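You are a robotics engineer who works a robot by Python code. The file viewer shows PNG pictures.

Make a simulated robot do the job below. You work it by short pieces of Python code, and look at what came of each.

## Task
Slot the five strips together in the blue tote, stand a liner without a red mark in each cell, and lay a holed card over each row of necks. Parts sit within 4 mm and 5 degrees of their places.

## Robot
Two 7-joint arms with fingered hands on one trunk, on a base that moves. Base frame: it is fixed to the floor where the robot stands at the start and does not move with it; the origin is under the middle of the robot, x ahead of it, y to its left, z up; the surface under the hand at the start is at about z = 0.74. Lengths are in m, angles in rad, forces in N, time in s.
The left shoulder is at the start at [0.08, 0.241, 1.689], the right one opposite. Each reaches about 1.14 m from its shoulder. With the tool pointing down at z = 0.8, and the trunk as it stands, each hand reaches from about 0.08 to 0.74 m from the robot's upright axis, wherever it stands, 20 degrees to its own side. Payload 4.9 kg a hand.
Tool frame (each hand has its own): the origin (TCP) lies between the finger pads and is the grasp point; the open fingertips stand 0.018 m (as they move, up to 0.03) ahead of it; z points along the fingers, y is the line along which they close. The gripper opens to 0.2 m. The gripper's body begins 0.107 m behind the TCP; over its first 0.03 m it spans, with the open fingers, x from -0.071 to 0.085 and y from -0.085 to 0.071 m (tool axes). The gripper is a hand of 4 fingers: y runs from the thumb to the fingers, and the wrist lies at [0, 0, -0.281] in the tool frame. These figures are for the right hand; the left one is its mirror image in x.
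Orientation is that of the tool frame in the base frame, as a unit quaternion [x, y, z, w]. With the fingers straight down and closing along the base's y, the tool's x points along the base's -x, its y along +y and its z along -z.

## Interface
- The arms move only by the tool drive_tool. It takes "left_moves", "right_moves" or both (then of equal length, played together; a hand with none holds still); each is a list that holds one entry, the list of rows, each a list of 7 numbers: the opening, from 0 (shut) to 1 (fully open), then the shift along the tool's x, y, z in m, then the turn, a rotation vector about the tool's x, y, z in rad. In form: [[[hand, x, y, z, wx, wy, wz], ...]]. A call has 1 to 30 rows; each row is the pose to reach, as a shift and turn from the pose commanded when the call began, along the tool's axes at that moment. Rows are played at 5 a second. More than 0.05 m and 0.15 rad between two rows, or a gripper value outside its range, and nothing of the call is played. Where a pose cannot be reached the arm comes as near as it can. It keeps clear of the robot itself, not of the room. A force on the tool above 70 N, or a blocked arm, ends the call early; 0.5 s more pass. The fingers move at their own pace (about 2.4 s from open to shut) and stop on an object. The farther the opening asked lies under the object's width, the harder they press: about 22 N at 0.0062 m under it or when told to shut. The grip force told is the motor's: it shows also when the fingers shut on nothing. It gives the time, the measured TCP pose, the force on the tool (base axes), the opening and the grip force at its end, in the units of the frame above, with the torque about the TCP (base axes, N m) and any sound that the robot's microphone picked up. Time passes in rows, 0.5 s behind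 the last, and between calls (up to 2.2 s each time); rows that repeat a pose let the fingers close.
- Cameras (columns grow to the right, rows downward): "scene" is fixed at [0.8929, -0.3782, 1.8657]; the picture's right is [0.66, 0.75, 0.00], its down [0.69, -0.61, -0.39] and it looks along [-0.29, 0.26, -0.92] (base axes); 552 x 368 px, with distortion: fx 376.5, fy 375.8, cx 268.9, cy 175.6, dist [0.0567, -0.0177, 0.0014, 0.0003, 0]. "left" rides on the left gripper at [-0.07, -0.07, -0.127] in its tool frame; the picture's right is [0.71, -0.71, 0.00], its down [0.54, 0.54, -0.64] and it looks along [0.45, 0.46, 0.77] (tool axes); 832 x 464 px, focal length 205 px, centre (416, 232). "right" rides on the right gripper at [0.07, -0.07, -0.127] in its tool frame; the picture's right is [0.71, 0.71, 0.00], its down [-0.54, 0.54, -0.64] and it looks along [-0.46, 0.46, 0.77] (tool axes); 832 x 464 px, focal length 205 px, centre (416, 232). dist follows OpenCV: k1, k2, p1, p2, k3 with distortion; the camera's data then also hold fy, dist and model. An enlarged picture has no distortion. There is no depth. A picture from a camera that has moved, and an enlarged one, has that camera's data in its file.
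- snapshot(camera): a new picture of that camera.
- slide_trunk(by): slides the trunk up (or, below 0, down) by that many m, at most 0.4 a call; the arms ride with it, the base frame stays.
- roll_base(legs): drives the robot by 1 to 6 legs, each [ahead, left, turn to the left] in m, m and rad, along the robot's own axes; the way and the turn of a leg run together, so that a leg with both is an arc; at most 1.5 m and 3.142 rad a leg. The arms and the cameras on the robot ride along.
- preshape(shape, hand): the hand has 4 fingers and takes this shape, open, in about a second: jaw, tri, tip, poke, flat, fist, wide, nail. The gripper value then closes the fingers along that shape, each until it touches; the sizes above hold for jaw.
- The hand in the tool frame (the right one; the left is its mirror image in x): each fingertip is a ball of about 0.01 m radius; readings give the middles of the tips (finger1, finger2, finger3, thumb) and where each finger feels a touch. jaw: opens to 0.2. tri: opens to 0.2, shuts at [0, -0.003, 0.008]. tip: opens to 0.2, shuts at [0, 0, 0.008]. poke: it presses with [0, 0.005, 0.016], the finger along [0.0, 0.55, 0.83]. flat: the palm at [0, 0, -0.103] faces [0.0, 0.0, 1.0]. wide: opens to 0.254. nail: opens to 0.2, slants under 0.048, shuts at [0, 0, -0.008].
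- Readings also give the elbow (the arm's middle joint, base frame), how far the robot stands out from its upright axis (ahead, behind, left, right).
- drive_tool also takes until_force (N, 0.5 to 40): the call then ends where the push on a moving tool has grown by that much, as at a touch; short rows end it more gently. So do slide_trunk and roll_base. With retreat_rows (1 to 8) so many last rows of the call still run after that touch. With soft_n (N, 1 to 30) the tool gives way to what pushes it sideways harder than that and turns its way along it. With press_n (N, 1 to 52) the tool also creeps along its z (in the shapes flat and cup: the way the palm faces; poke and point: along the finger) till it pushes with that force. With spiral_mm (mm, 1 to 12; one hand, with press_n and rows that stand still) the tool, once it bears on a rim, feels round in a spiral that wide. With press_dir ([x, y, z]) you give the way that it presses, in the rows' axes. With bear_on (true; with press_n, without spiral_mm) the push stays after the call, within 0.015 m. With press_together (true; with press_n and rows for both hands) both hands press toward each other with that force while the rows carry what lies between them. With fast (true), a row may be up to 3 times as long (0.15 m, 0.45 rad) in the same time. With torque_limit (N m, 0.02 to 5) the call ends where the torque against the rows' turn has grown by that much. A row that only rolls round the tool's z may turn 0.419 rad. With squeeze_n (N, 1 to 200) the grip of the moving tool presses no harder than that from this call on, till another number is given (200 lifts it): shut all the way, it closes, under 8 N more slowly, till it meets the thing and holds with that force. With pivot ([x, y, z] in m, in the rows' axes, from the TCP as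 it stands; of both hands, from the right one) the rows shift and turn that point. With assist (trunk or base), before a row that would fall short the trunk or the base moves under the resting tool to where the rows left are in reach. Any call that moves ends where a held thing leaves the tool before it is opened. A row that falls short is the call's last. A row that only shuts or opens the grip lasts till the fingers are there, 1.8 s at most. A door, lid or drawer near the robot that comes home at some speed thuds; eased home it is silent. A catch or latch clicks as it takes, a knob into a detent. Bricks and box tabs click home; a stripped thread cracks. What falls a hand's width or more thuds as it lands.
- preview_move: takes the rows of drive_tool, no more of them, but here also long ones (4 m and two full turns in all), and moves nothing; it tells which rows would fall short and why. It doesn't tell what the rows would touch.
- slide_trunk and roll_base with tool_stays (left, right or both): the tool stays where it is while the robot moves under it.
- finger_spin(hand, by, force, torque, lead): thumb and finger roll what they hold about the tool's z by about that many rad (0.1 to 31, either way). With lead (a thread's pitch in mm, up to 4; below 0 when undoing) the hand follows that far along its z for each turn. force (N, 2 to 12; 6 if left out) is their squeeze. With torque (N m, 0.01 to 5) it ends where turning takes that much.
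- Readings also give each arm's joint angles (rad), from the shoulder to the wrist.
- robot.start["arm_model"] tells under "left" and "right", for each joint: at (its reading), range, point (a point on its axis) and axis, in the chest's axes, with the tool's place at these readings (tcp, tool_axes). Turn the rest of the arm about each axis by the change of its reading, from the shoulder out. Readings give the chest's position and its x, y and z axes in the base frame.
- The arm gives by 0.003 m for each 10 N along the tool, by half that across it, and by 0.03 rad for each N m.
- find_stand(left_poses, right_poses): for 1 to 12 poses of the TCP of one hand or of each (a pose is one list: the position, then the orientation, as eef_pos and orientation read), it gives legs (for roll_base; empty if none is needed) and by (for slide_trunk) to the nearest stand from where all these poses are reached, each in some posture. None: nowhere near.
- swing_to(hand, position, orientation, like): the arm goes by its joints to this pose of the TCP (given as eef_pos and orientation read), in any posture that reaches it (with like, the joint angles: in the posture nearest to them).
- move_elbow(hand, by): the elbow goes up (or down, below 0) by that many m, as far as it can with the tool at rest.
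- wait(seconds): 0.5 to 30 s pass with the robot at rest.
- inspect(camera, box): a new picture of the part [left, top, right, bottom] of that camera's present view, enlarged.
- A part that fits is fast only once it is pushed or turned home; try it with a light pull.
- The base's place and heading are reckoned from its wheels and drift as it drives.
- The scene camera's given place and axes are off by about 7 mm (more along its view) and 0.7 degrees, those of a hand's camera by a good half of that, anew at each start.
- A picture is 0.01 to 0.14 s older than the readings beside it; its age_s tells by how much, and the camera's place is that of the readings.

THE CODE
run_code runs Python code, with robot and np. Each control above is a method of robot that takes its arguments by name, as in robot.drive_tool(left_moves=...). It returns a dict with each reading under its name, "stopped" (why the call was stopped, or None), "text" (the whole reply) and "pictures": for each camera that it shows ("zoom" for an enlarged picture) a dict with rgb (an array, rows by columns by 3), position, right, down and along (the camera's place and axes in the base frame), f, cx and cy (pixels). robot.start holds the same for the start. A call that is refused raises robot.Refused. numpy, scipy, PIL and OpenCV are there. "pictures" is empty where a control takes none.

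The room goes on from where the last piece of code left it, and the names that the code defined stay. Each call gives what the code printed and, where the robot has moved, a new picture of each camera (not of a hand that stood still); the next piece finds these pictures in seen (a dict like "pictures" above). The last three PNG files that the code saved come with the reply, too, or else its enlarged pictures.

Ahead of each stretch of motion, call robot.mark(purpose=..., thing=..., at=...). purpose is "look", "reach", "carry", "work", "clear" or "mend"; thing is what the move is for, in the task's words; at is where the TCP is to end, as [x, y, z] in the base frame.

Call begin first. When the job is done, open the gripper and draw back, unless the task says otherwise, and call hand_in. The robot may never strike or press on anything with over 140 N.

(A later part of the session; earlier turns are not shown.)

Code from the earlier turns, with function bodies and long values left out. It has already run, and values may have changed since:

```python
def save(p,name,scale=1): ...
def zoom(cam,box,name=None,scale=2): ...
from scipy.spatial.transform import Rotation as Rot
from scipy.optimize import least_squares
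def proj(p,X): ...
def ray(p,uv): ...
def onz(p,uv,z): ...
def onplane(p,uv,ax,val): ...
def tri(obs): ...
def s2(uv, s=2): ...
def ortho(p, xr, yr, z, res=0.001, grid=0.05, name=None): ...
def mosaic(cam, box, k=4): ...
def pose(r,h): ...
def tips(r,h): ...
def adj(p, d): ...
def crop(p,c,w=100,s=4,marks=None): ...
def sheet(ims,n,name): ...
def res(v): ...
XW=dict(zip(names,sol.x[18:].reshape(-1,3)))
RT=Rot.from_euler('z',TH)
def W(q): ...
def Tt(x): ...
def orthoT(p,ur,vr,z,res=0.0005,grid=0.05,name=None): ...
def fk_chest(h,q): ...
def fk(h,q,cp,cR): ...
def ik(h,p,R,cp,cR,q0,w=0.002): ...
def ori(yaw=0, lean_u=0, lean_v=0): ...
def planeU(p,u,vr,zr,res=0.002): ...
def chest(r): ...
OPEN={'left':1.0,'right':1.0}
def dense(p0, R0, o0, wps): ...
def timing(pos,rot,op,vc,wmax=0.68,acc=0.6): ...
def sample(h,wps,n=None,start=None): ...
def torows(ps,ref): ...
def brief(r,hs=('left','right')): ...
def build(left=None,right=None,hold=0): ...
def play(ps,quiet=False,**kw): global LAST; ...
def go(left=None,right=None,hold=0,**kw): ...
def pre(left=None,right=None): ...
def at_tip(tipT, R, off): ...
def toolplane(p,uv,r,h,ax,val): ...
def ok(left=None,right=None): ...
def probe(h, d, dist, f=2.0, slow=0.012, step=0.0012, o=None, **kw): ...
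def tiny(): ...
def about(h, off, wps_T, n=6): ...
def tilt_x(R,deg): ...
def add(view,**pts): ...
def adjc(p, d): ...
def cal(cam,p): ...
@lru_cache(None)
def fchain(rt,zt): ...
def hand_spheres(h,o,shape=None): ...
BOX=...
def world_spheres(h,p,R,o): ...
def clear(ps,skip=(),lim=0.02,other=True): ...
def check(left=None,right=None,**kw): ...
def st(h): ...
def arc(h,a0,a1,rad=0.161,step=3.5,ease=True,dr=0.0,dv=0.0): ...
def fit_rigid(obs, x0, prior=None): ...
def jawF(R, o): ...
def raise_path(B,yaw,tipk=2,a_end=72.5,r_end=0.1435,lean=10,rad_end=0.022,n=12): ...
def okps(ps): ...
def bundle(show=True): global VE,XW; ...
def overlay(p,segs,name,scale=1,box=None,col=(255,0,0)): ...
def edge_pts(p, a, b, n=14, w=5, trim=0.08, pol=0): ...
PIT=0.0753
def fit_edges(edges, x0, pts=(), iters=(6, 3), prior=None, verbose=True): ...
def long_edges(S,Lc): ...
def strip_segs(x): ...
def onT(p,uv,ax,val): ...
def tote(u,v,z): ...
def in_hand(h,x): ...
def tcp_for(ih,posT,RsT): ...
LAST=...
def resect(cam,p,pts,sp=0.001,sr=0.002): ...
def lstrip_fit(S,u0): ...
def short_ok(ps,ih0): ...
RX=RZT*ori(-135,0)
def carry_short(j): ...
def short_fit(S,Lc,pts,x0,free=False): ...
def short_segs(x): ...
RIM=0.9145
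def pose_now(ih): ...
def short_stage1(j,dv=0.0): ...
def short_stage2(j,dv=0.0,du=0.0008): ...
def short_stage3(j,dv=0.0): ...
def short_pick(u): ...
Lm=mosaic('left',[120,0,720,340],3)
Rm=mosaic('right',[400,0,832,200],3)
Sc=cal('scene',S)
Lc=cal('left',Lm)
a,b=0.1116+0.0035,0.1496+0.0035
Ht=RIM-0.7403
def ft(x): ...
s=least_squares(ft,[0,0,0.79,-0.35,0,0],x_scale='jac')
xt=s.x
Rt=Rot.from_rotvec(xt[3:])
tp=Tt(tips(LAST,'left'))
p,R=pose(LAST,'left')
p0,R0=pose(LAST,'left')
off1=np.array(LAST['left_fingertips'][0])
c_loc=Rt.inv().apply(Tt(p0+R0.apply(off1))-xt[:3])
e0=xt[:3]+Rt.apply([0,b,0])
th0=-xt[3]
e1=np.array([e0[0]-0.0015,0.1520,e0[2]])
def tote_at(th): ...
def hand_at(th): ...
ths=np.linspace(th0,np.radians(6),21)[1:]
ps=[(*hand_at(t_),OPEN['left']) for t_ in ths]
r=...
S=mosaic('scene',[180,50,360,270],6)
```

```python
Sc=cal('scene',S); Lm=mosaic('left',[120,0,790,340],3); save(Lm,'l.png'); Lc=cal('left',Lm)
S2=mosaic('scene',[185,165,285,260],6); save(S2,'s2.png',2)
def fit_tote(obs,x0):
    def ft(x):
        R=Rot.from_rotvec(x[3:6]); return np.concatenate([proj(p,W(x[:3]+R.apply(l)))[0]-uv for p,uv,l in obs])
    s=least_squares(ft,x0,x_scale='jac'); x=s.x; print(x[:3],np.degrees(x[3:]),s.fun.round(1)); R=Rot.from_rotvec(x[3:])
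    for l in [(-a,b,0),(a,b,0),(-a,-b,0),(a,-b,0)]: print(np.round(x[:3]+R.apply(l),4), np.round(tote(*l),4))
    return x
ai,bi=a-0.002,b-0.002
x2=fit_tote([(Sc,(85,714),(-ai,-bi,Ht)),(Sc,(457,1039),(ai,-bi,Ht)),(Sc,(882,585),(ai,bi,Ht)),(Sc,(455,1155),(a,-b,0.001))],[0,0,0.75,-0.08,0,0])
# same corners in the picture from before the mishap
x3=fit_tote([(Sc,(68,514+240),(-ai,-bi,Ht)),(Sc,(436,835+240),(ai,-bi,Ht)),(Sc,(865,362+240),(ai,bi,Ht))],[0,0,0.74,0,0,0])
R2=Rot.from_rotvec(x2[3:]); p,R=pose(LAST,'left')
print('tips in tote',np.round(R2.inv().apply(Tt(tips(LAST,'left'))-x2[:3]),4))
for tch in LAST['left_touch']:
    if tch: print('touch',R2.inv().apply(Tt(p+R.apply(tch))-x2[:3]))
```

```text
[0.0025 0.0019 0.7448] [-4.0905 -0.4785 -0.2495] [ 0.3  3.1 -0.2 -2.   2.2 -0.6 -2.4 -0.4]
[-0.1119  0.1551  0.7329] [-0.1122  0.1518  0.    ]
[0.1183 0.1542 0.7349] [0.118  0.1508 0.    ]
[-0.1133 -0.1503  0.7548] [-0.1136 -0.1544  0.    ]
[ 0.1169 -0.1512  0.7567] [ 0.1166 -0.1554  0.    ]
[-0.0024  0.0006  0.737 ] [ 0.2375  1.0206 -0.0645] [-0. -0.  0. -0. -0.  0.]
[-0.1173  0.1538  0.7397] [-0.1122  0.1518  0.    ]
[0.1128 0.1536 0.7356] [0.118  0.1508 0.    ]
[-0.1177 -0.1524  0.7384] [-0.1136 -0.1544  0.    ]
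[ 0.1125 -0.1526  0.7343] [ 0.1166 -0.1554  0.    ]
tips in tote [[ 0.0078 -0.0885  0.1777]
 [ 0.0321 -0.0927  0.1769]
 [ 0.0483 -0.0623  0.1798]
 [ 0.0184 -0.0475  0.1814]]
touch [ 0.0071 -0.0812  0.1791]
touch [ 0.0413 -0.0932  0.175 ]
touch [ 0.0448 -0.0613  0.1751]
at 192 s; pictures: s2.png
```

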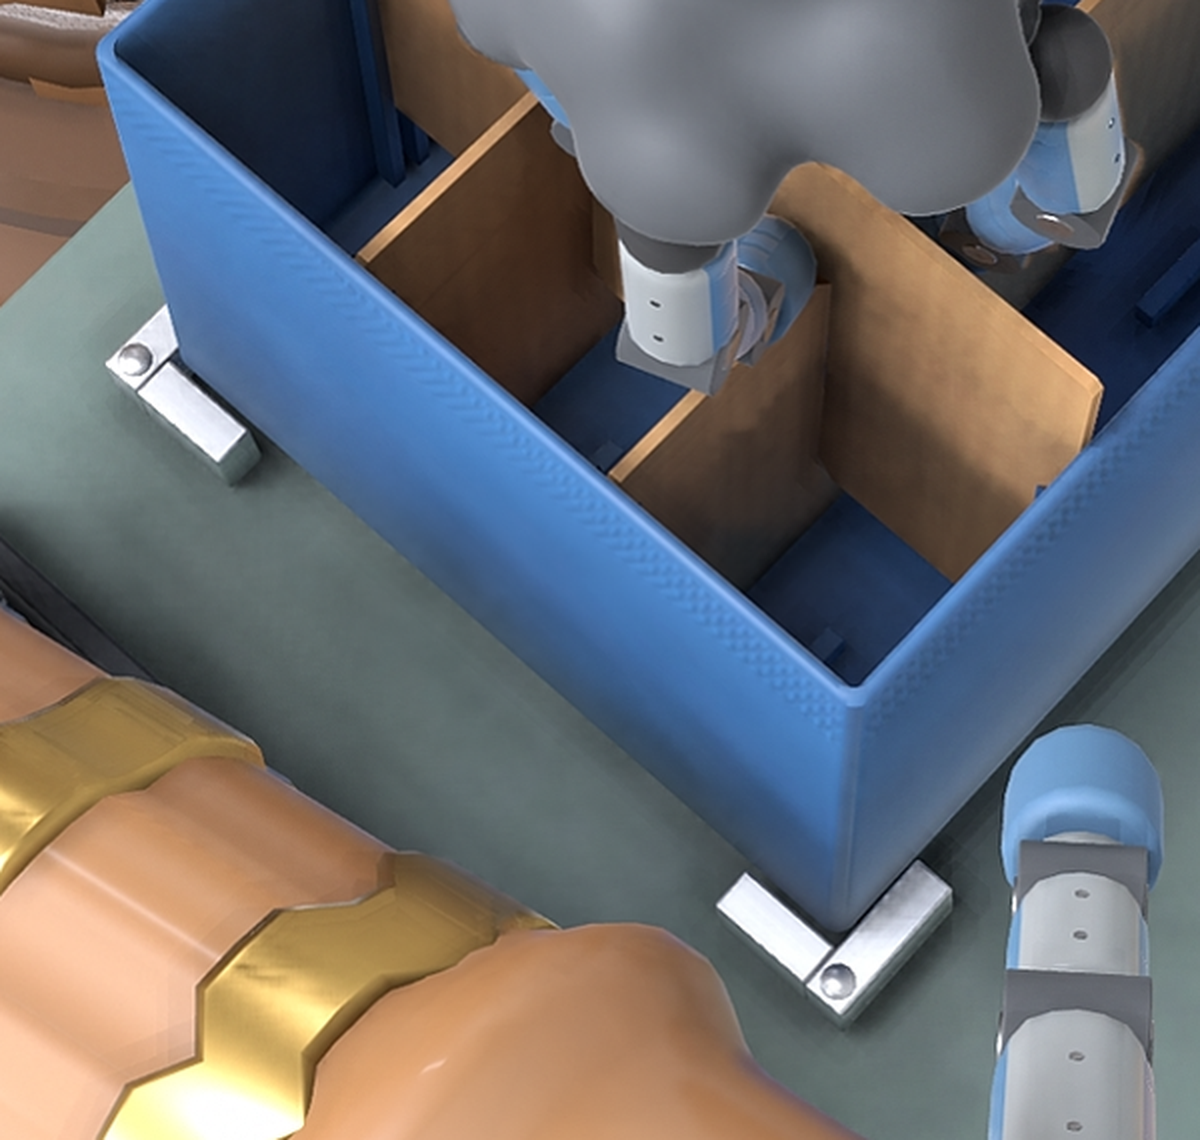

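```python
p0,R0=pose(LAST,'left')
d=[np.array([-0.0035*min(1,s*3),-0.0155*s,-0.0150*s]) for s in np.linspace(0,1,11)[1:]]
ps=[(p0+RT.apply(x),R0,OPEN['left']) for x in d]
robot.mark(purpose='mend',thing='blue tote',at=ps[-1][0].tolist())
r=play({'left':ps},until_force=10); st('left')
S=mosaic('scene',[180,90,340,260],6); save(S,'s.png')
```

```text
> left joints allow a turn about the tool's z of: [3.316, -3.142]
  > stops so far: 1, the hardest at 75 N
L t=194.7 T=[ 0.026  -0.0672  0.92  ] yaw=-160.71 lean(u,v)=(0.04,-1.49) F=[ -1.8 -19.7   7.4] w=0.0277 g=0.1 elb=[-0.04  0.34  1.26] q6=-1.49 q7=0.30
mean None touch [[-0.0226, 0.0035, 0.0077], [0.0068, 0.0273, 0.0132], [0.0206, -0.0038, 0.0139], None] 
tips [[-0.0245, 0.0103, 0.0076], [-0.0006, 0.0239, 0.0095], [0.0238, -0.0013, 0.0082], [-0.0001, -0.0223, 0.0082]] 
 [[0.0063, -0.0848, 0.912], [0.0333, -0.0897, 0.9099], [0.048, -0.0579, 0.912], [0.0185, -0.046, 0.9124]]
at 195 s; pictures: scene, left, s.png
```

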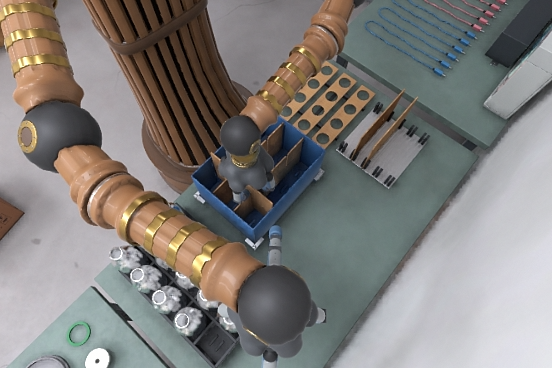

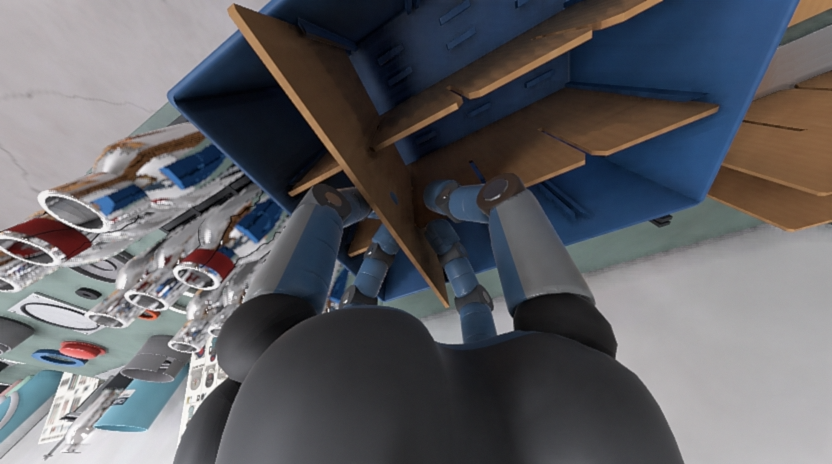

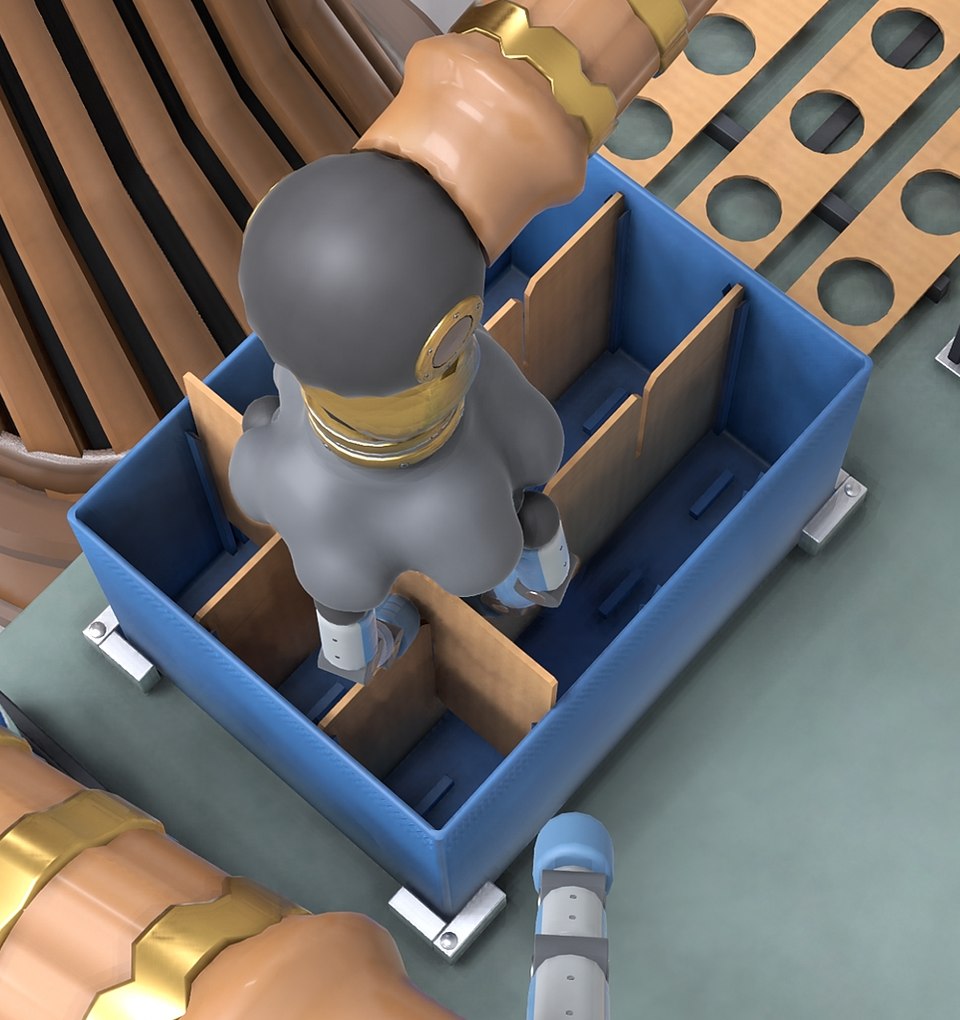

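```python
p0,R0=pose(LAST,'left')
wp=[dict(p=W([0.025,-0.0745,0.9235]),R=ori(-152,0,-0.7),v=0.012),dict(p=W([0.018,-0.0758,0.928]),R=ori(-140),v=0.02),dict(p=W([0.003,-0.0758,0.930]),R=RX,v=0.025)]
ps=build(wp); print(len(ps['left']))
robot.mark(purpose='mend',thing='first short strip',at=wp[-1]['p'].tolist())
r=play(ps,until_force=25); st('left')
S=mosaic('scene',[180,90,340,260],6); save(S,'s.png')
```

```text
10
STOPPED: stopped in row 10 (left hand): the force on the tool changed by as much as was asked; the commanded pose now lies on the row's line, as far along as the tool got
  > left joints allow a turn about the tool's z of: [3.84, -2.793]
  > stops so far: 1, the hardest at 75 N
  > stopped in row 10 (left hand): the force on the tool changed by as much as was asked; the commanded pose now lies on the row's line, as far along as the tool got
L t=197.3 T=[ 0.0203 -0.077   0.9357] yaw=-135.51 lean(u,v)=(-1.23,0.79) F=[  8.8 -11.8   2.8] w=0.0273 g=0.1 elb=[-0.04  0.34  1.25] q6=-1.53 q7=0.74
mean None touch [[-0.0208, -0.0219, 0.008], [0.016, 0.014, 0.0065], [0.0181, -0.0069, 0.0174], None] 
tips [[-0.0265, -0.0173, 0.0083], [0.0098, 0.0197, 0.0062], [0.0213, -0.0017, 0.0078], [-0.0001, -0.0223, 0.0082]] 
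 [[-0.0105, -0.0833, 0.9268], [0.0412, -0.0842, 0.93], [0.0345, -0.0609, 0.928], [0.0048, -0.0612, 0.9269]]
at 197 s; pictures: scene, left, s.png
```

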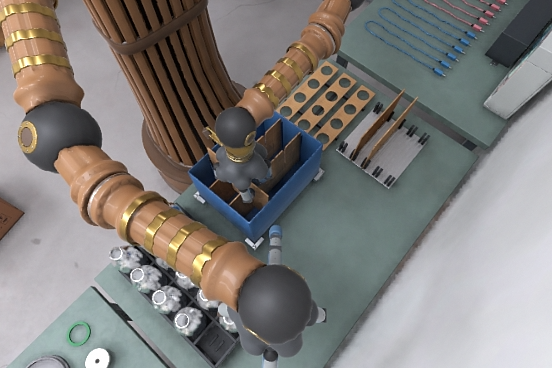

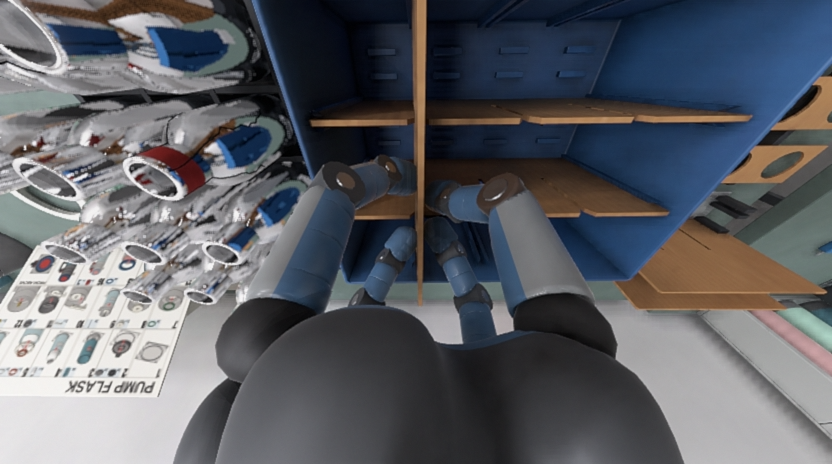

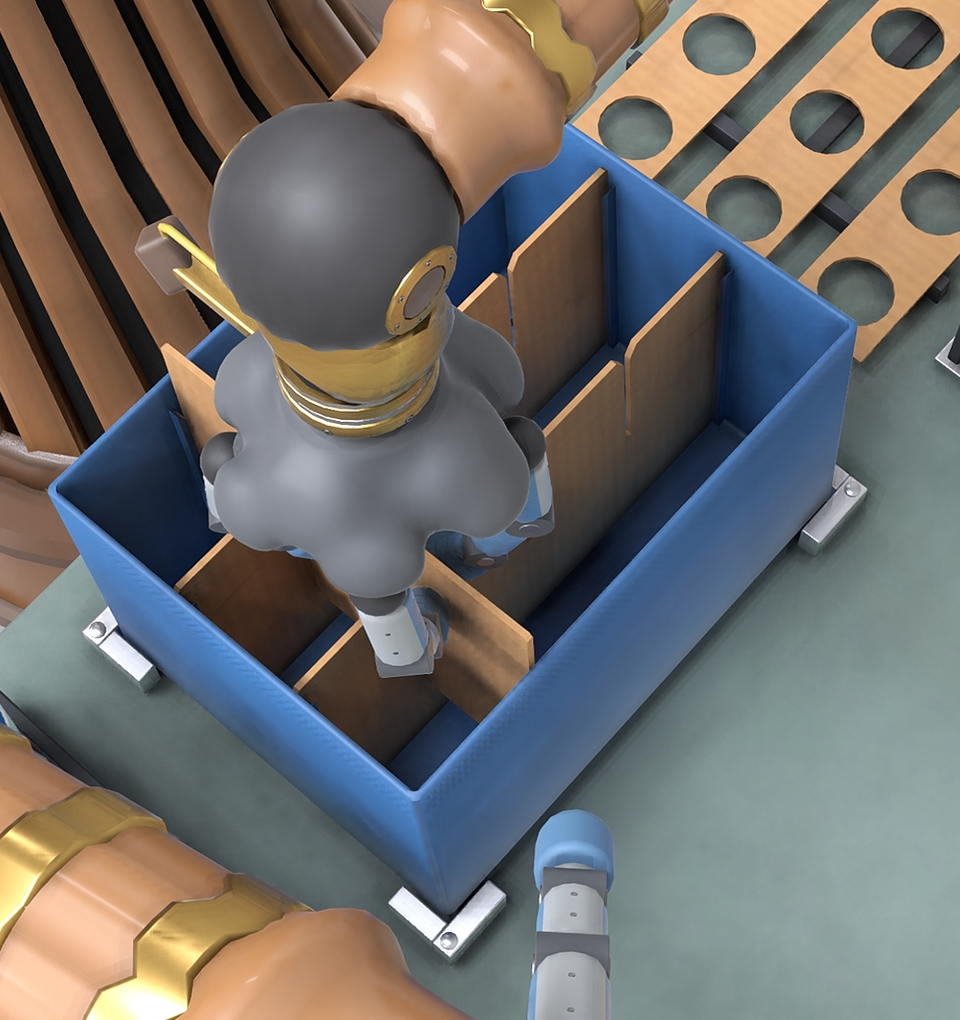

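```python
print(r['text'])
Lz=mosaic('left',[350,140,490,290],6); save(Lz,'l.png',1.3)
Sz=mosaic('scene',[205,150,280,215],6); save(Sz,'s2.png',2)
```

```text
time: 197.3
left_eef_pos: [0.5802, -0.1831, 0.9357]
left_orientation: [0.9, 0.436, 0.008, 0.01]
left_ft_force: [10.2, -10.6, 2.8]
left_moment: [-0.07, -0.14, 0.04]
left_width: 0.0273
left_grip_force: 0.1
left_shape: jaw
left_fingertips: [[-0.0265, -0.0173, 0.0083], [0.0098, 0.0197, 0.0062], [0.0213, -0.0017, 0.0078], [-0.0001, -0.0223, 0.0082]]
left_touch: [[-0.0208, -0.0219, 0.008], [0.016, 0.014, 0.0065], [0.0181, -0.0069, 0.0174], -]
left_joint angles: [0.073, 1.031, -1.545, 1.485, 1.002, -1.532, 0.744]
left_elbow: [0.4649, 0.2241, 1.2488]
right_eef_pos: [0.8739, -0.3543, 1.1479]
right_orientation: [0.381, 0.924, -0.001, -0.003]
right_ft_force: [1.1, 0.1, 0.4]
right_moment: [-0.02, 0.01, 0.02]
right_width: 0.0451
right_grip_force: 0.1
right_shape: nail
right_fingertips: [[0.1439, 0.0002, -0.0115], [0.0, 0.0308, -0.0069], [-0.1464, 0.0002, -0.0132], [0.0001, -0.0319, -0.0083]]
right_joint angles: [0.518, 1.234, -0.981, 0.983, 0.942, -1.829, -0.515]
right_elbow: [0.4674, -0.4285, 1.355]
left joints allow a turn about the tool's z of: [3.84, -2.793]
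trunk travel left (down, up): [-0.497, 0.343]
robot x, y, heading: [-0.0011, 0.0005, -0.007]
stands out: [0.997, 0.3, 0.321, 0.515]
chest position: [0.0086, -0.0049, 1.4791]
chest axes: [[1.0, -0.0035, -0.0062], [0.0035, 1.0, 0.0026], [0.0062, -0.0026, 1.0]]
stops so far: 1, the hardest at 75 N
stopped in row 10 (left hand): the force on the tool changed by as much as was asked; the commanded pose now lies on the row's line, as far along as the tool got
at 197 s; pictures: l.png, s2.png
```

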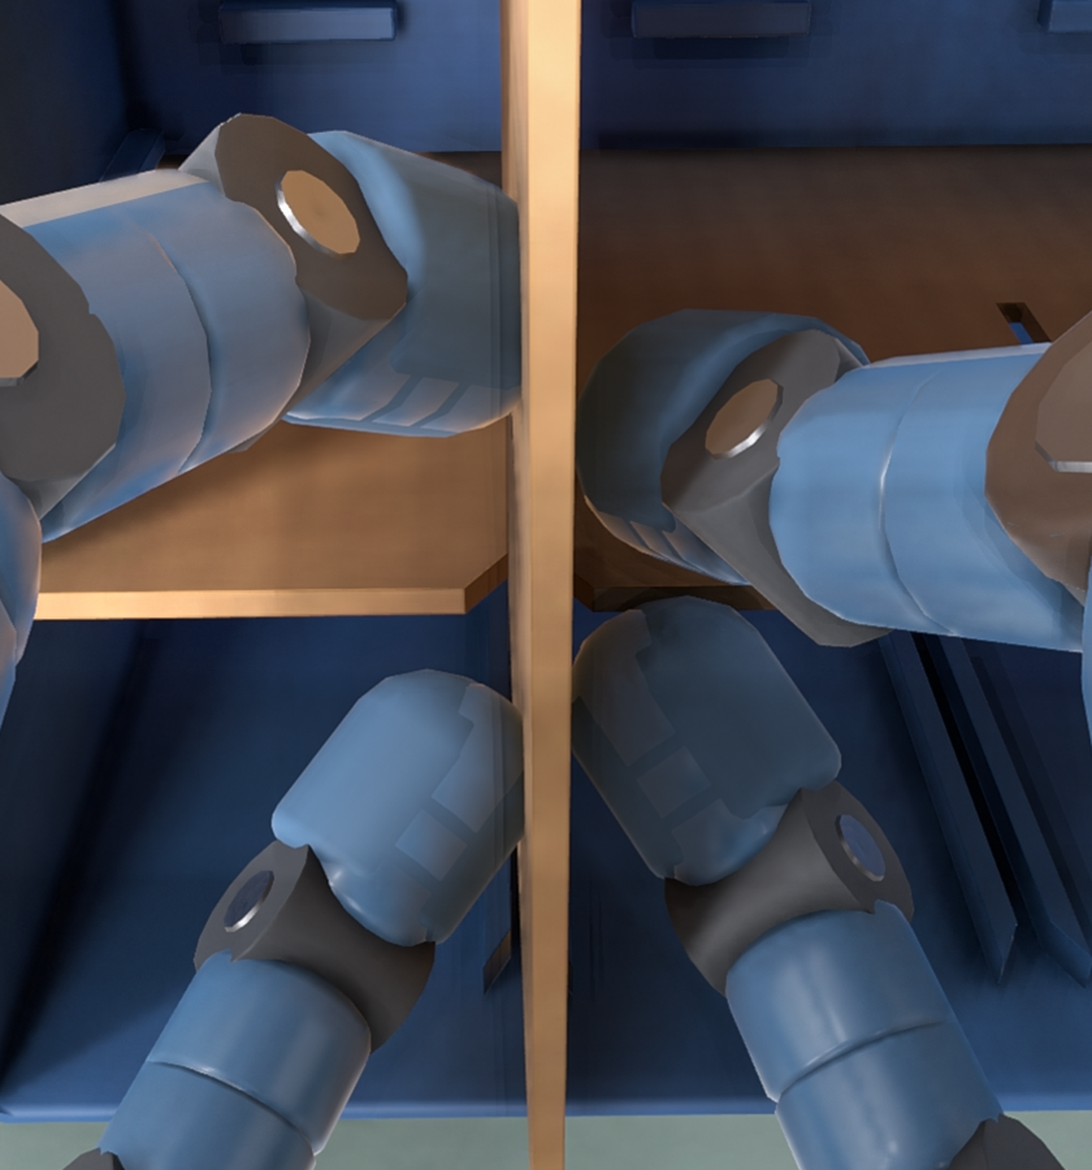

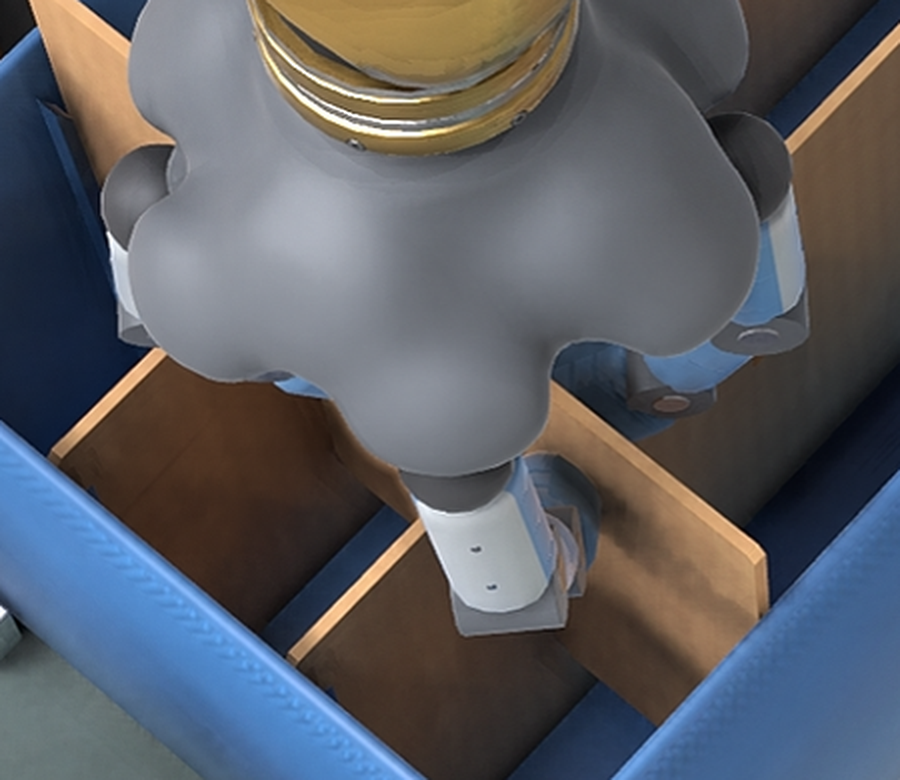

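```python
p0,R0=pose(LAST,'left')
robot.mark(purpose='mend',thing='blue tote',at=p0.tolist())
ps=[(p0,R0,o) for o in (0.16,0.18,0.20,0.22,0.24,0.26,0.26)]
r=play({'left':ps}); st('left')
S=mosaic('scene',[180,90,340,260],6); save(S,'s.png')
Lz=mosaic('left',[330,130,510,290],6); save(Lz,'l.png',1)
```

```text
> left joints allow a turn about the tool's z of: [3.84, -2.793]
  > stops so far: 1, the hardest at 75 N
L t=201.6 T=[ 0.0238 -0.0766  0.9363] yaw=-135.61 lean(u,v)=(-1.09,0.36) F=[-0.2  0.   0.6] w=0.0516 g=0.0 elb=[-0.04  0.34  1.25] q6=-1.54 q7=0.74
mean [0.0645 0.0322 0.19  ] touch None 
tips [[-0.0365, -0.0001, 0.0084], [-0.0009, 0.0343, 0.0087], [0.0352, -0.0009, 0.0076], [-0.0005, -0.0346, 0.0077]] 
 [[-0.0022, -0.1021, 0.9276], [0.0473, -0.1018, 0.9282], [0.0485, -0.0514, 0.929], [-0.0006, -0.0523, 0.928]]
at 202 s; pictures: scene, left, s.png, l.png
```

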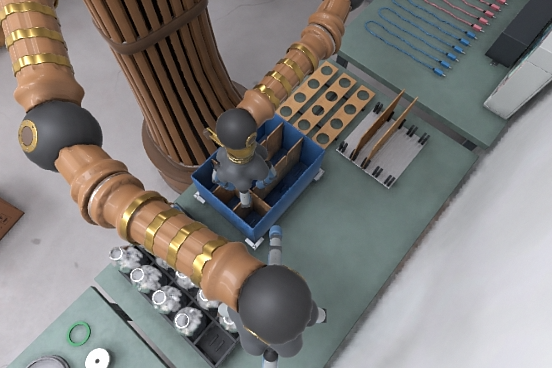

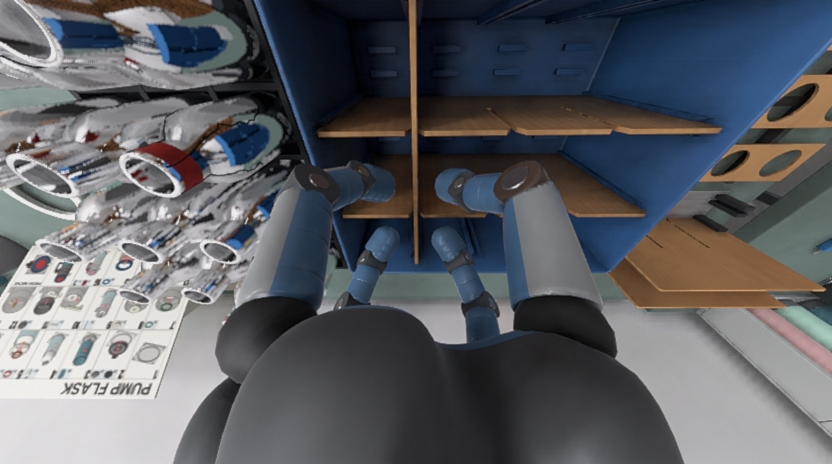

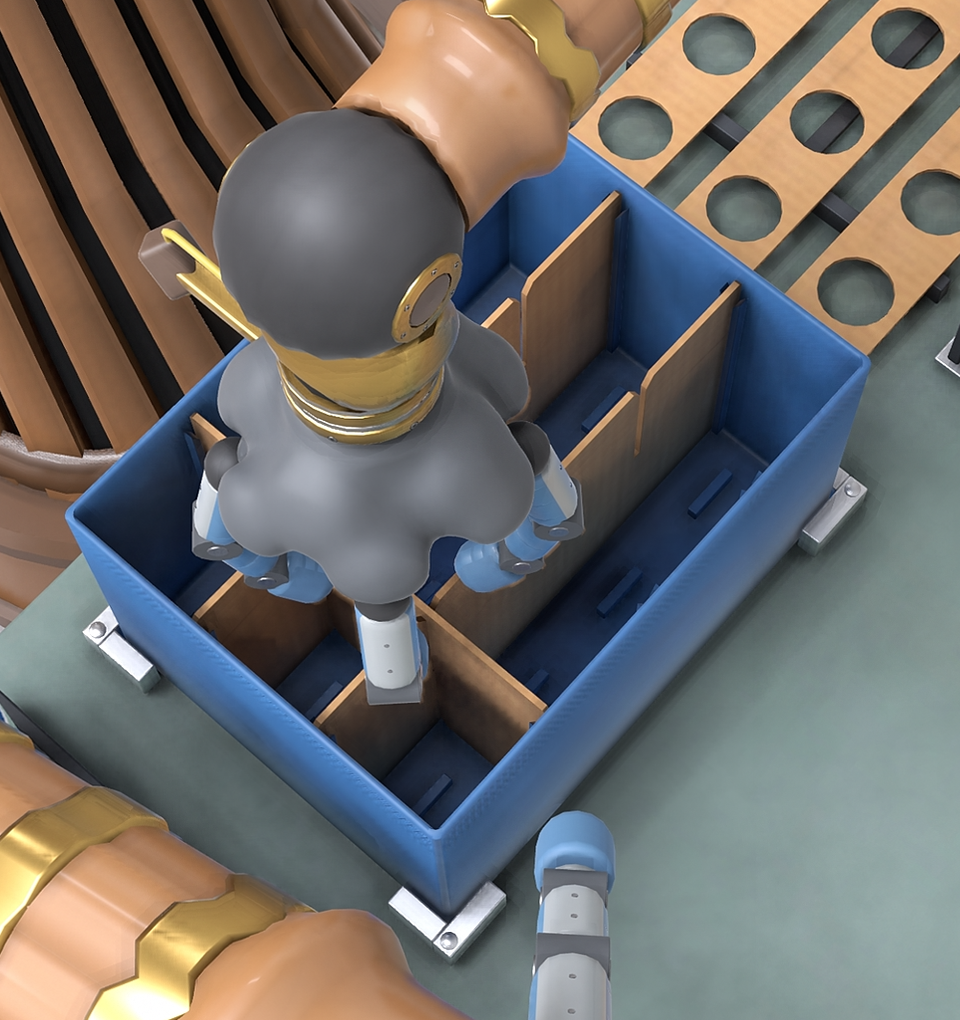

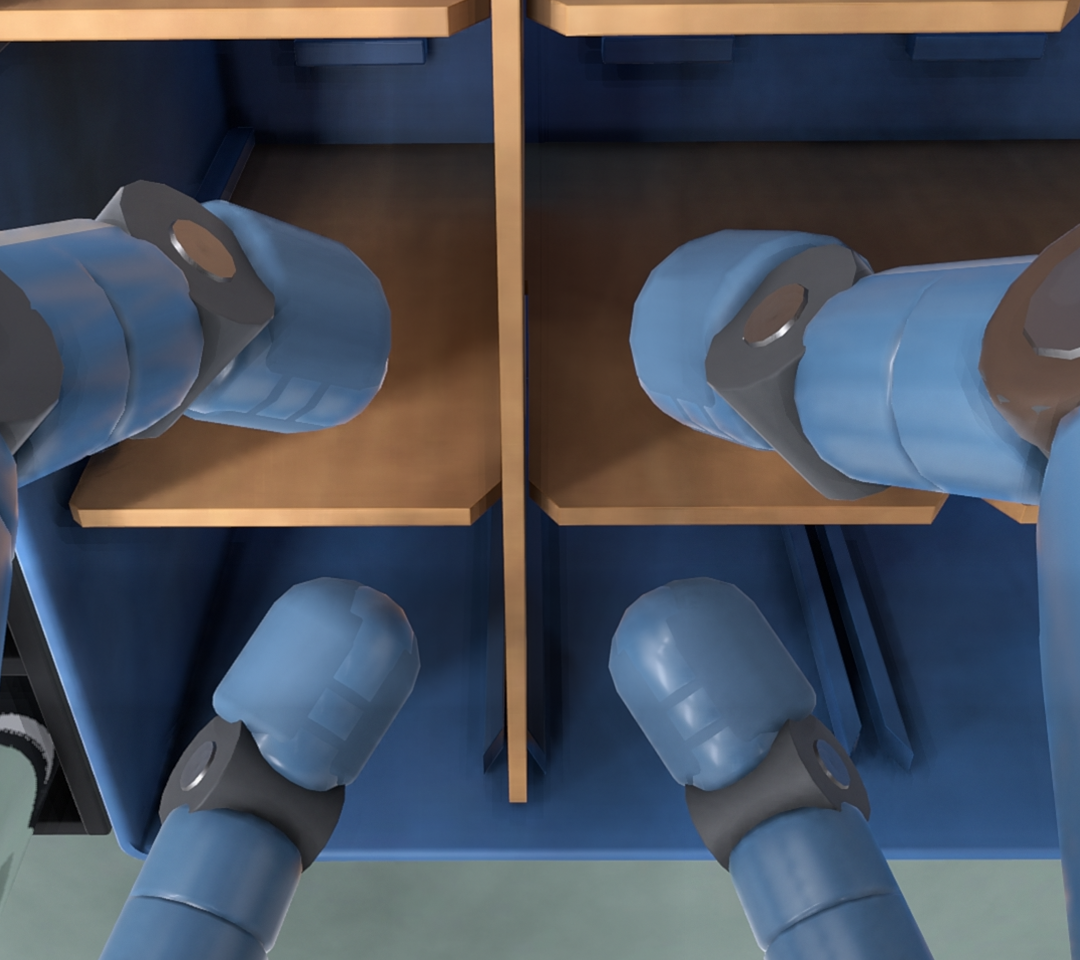

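```python
ZG=0.902
p,R=pose(LAST,'left'); g=W([0.1690,0.369,ZG]); Rg=ori(-225,0)
wp=[dict(p=p+[0,0,0.02],v=0.1,b=0.012),dict(p=g+[0,0,0.058],R=Rg,o=0.135,b=0.02),dict(p=g+[0,0,0.03],v=0.1),dict(p=g,v=0.06)]
check(wp)
ps=build(wp)
# opening changes in one go instead of many tiny steps
ps['left']=[(a_,b_,0.26 if i<3 else 0.135) for i,(a_,b_,c_) in enumerate(ps['left'])]
robot.mark(purpose='reach',thing='second short strip',at=g.tolist())
r=play(ps); st('left')
L=mosaic('left',[330,20,510,330],4); save(L,'l.png')
```

```text
18 rows; near: {('left', 's2'): (0.0007, 'tip2', 17), ('left', 's3'): (0.0002, 'f3', 17)}
reach True
  > left joints allow a turn about the tool's z of: [1.571, -5.061]
  > stops so far: 1, the hardest at 75 N
L t=206.1 T=[0.1633 0.3735 0.8977] yaw=135.10 lean(u,v)=(0.15,0.05) F=[ 0.5 -0.1  0.1] w=0.0270 g=0.1 elb=[-0.09  0.67  1.33] q6=-1.24 q7=-1.39
mean None touch None 
tips [[-0.0229, 0.0004, 0.0081], [-0.0005, 0.0224, 0.0083], [0.0233, 0.001, 0.0083], [-0.0006, -0.0234, 0.0077]] 
 [[0.1468, 0.3894, 0.8896], [0.1471, 0.358, 0.8895], [0.1791, 0.3563, 0.8894], [0.1794, 0.3905, 0.8899]]
at 206 s; pictures: scene, left, l.png
```

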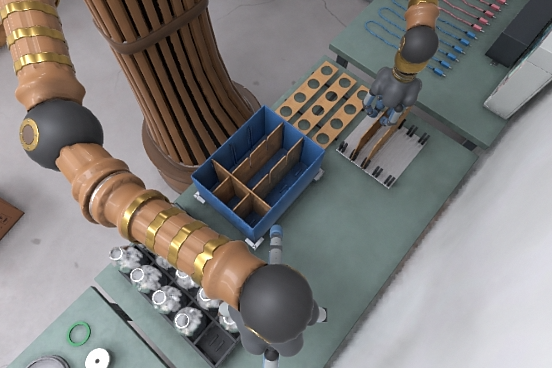

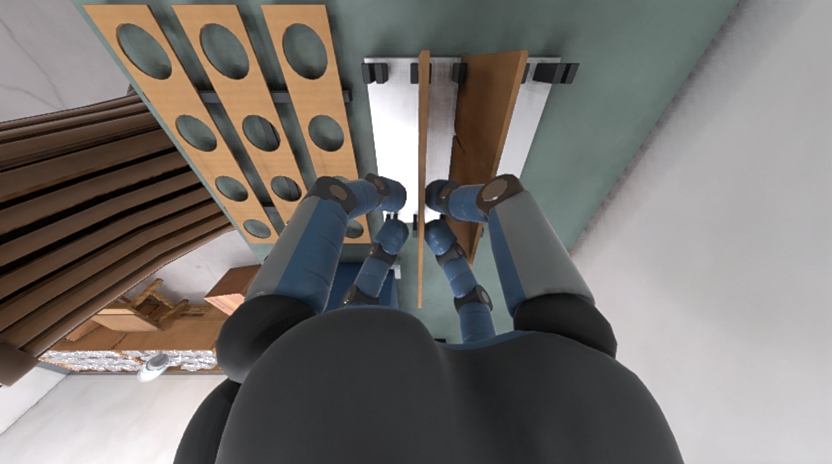

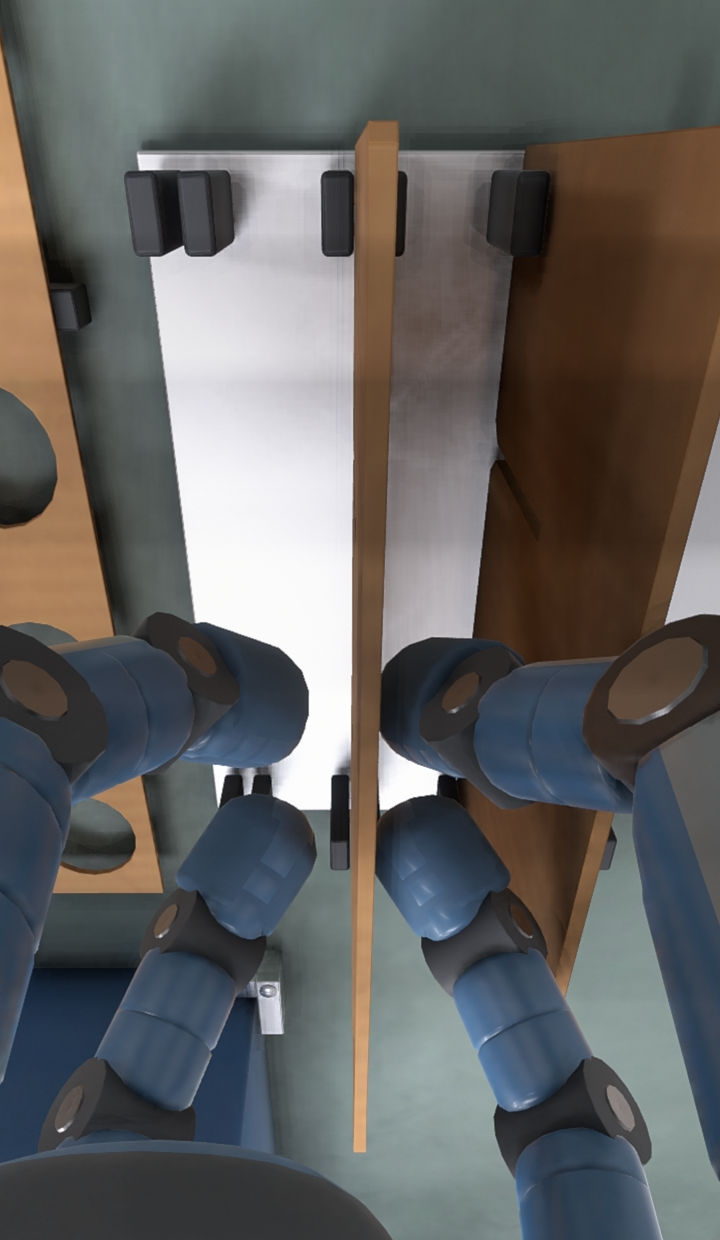

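```python
p,R=pose(LAST,'left'); g=W([0.1677,0.3690,ZG]); Rg=ori(-225,0)
ps=[(g,Rg,0.135),(g,Rg,0.11),(g,Rg,0.0),(g,Rg,0.0),(g,Rg,0.0)]
r=play({'left':ps},squeeze_n=16); st('left')
del BOX['s2']
def carry_short(j):
    p,R=pose(LAST,'left'); e=W(tote(0,j*PIT,1.086))
    return [dict(p=p+[0,0,0.04],v=0.08),dict(p=p+[0,0,0.197],b=0.02),dict(p=e+[0,0,0.012],R=RX,b=0.012),dict(p=e,v=0.08)]
wp=carry_short(0); check(wp)
if r['left_grip_force']>10 and ok(wp):
    robot.mark(purpose='carry',thing='second short strip',at=W(tote(0,0,0.902)).tolist())
    r=go(wp)
    S=mosaic('scene',[180,60,340,260],6); save(S,'s.png')
    Lm=mosaic('left',[260,20,600,340],4); save(Lm,'l.png')
```

```text
> left joints allow a turn about the tool's z of: [1.571, -5.061]
  > stops so far: 1, the hardest at 75 N
L t=208.3 T=[0.1689 0.3676 0.902 ] yaw=134.52 lean(u,v)=(0.31,0.10) F=[-0.2 -0.8  0.2] w=0.0061 g=16.0 elb=[-0.09  0.67  1.33] q6=-1.25 q7=-1.40
mean [-0.0919 -0.0892  0.36  ] touch [[-0.0071, -0.0011, 0.0071], [0.0015, 0.007, 0.0065], [0.0062, 0.0013, 0.007], [-0.0014, -0.006, 0.0083]] 
tips [[-0.0121, 0.0011, 0.0067], [-0.0012, 0.0121, 0.0077], [0.0112, -0.0002, 0.0065], [0.0001, -0.0113, 0.0079]] 
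 [[0.1596, 0.3755, 0.8953], [0.1594, 0.36, 0.8944], [0.1769, 0.3598, 0.8955], [0.177, 0.3755, 0.894]]
20 rows; near: {('left', 's3'): (0.0171, 'f3', 0)}
reach True
  > left joints allow a turn about the tool's z of: [3.84, -2.269]
  > stops so far: 1, the hardest at 75 N
L t=213.3 T=[ 0.0026 -0.0028  1.0841] yaw=-135.25 lean(u,v)=(-0.22,-0.07) F=[ 0.6 -0.6 -0.3] w=0.0068 g=16.2 elb=[0.01 0.41 1.37] q6=-1.60 q7=0.92
at 213 s; pictures: scene, left, s.png, l.png
```

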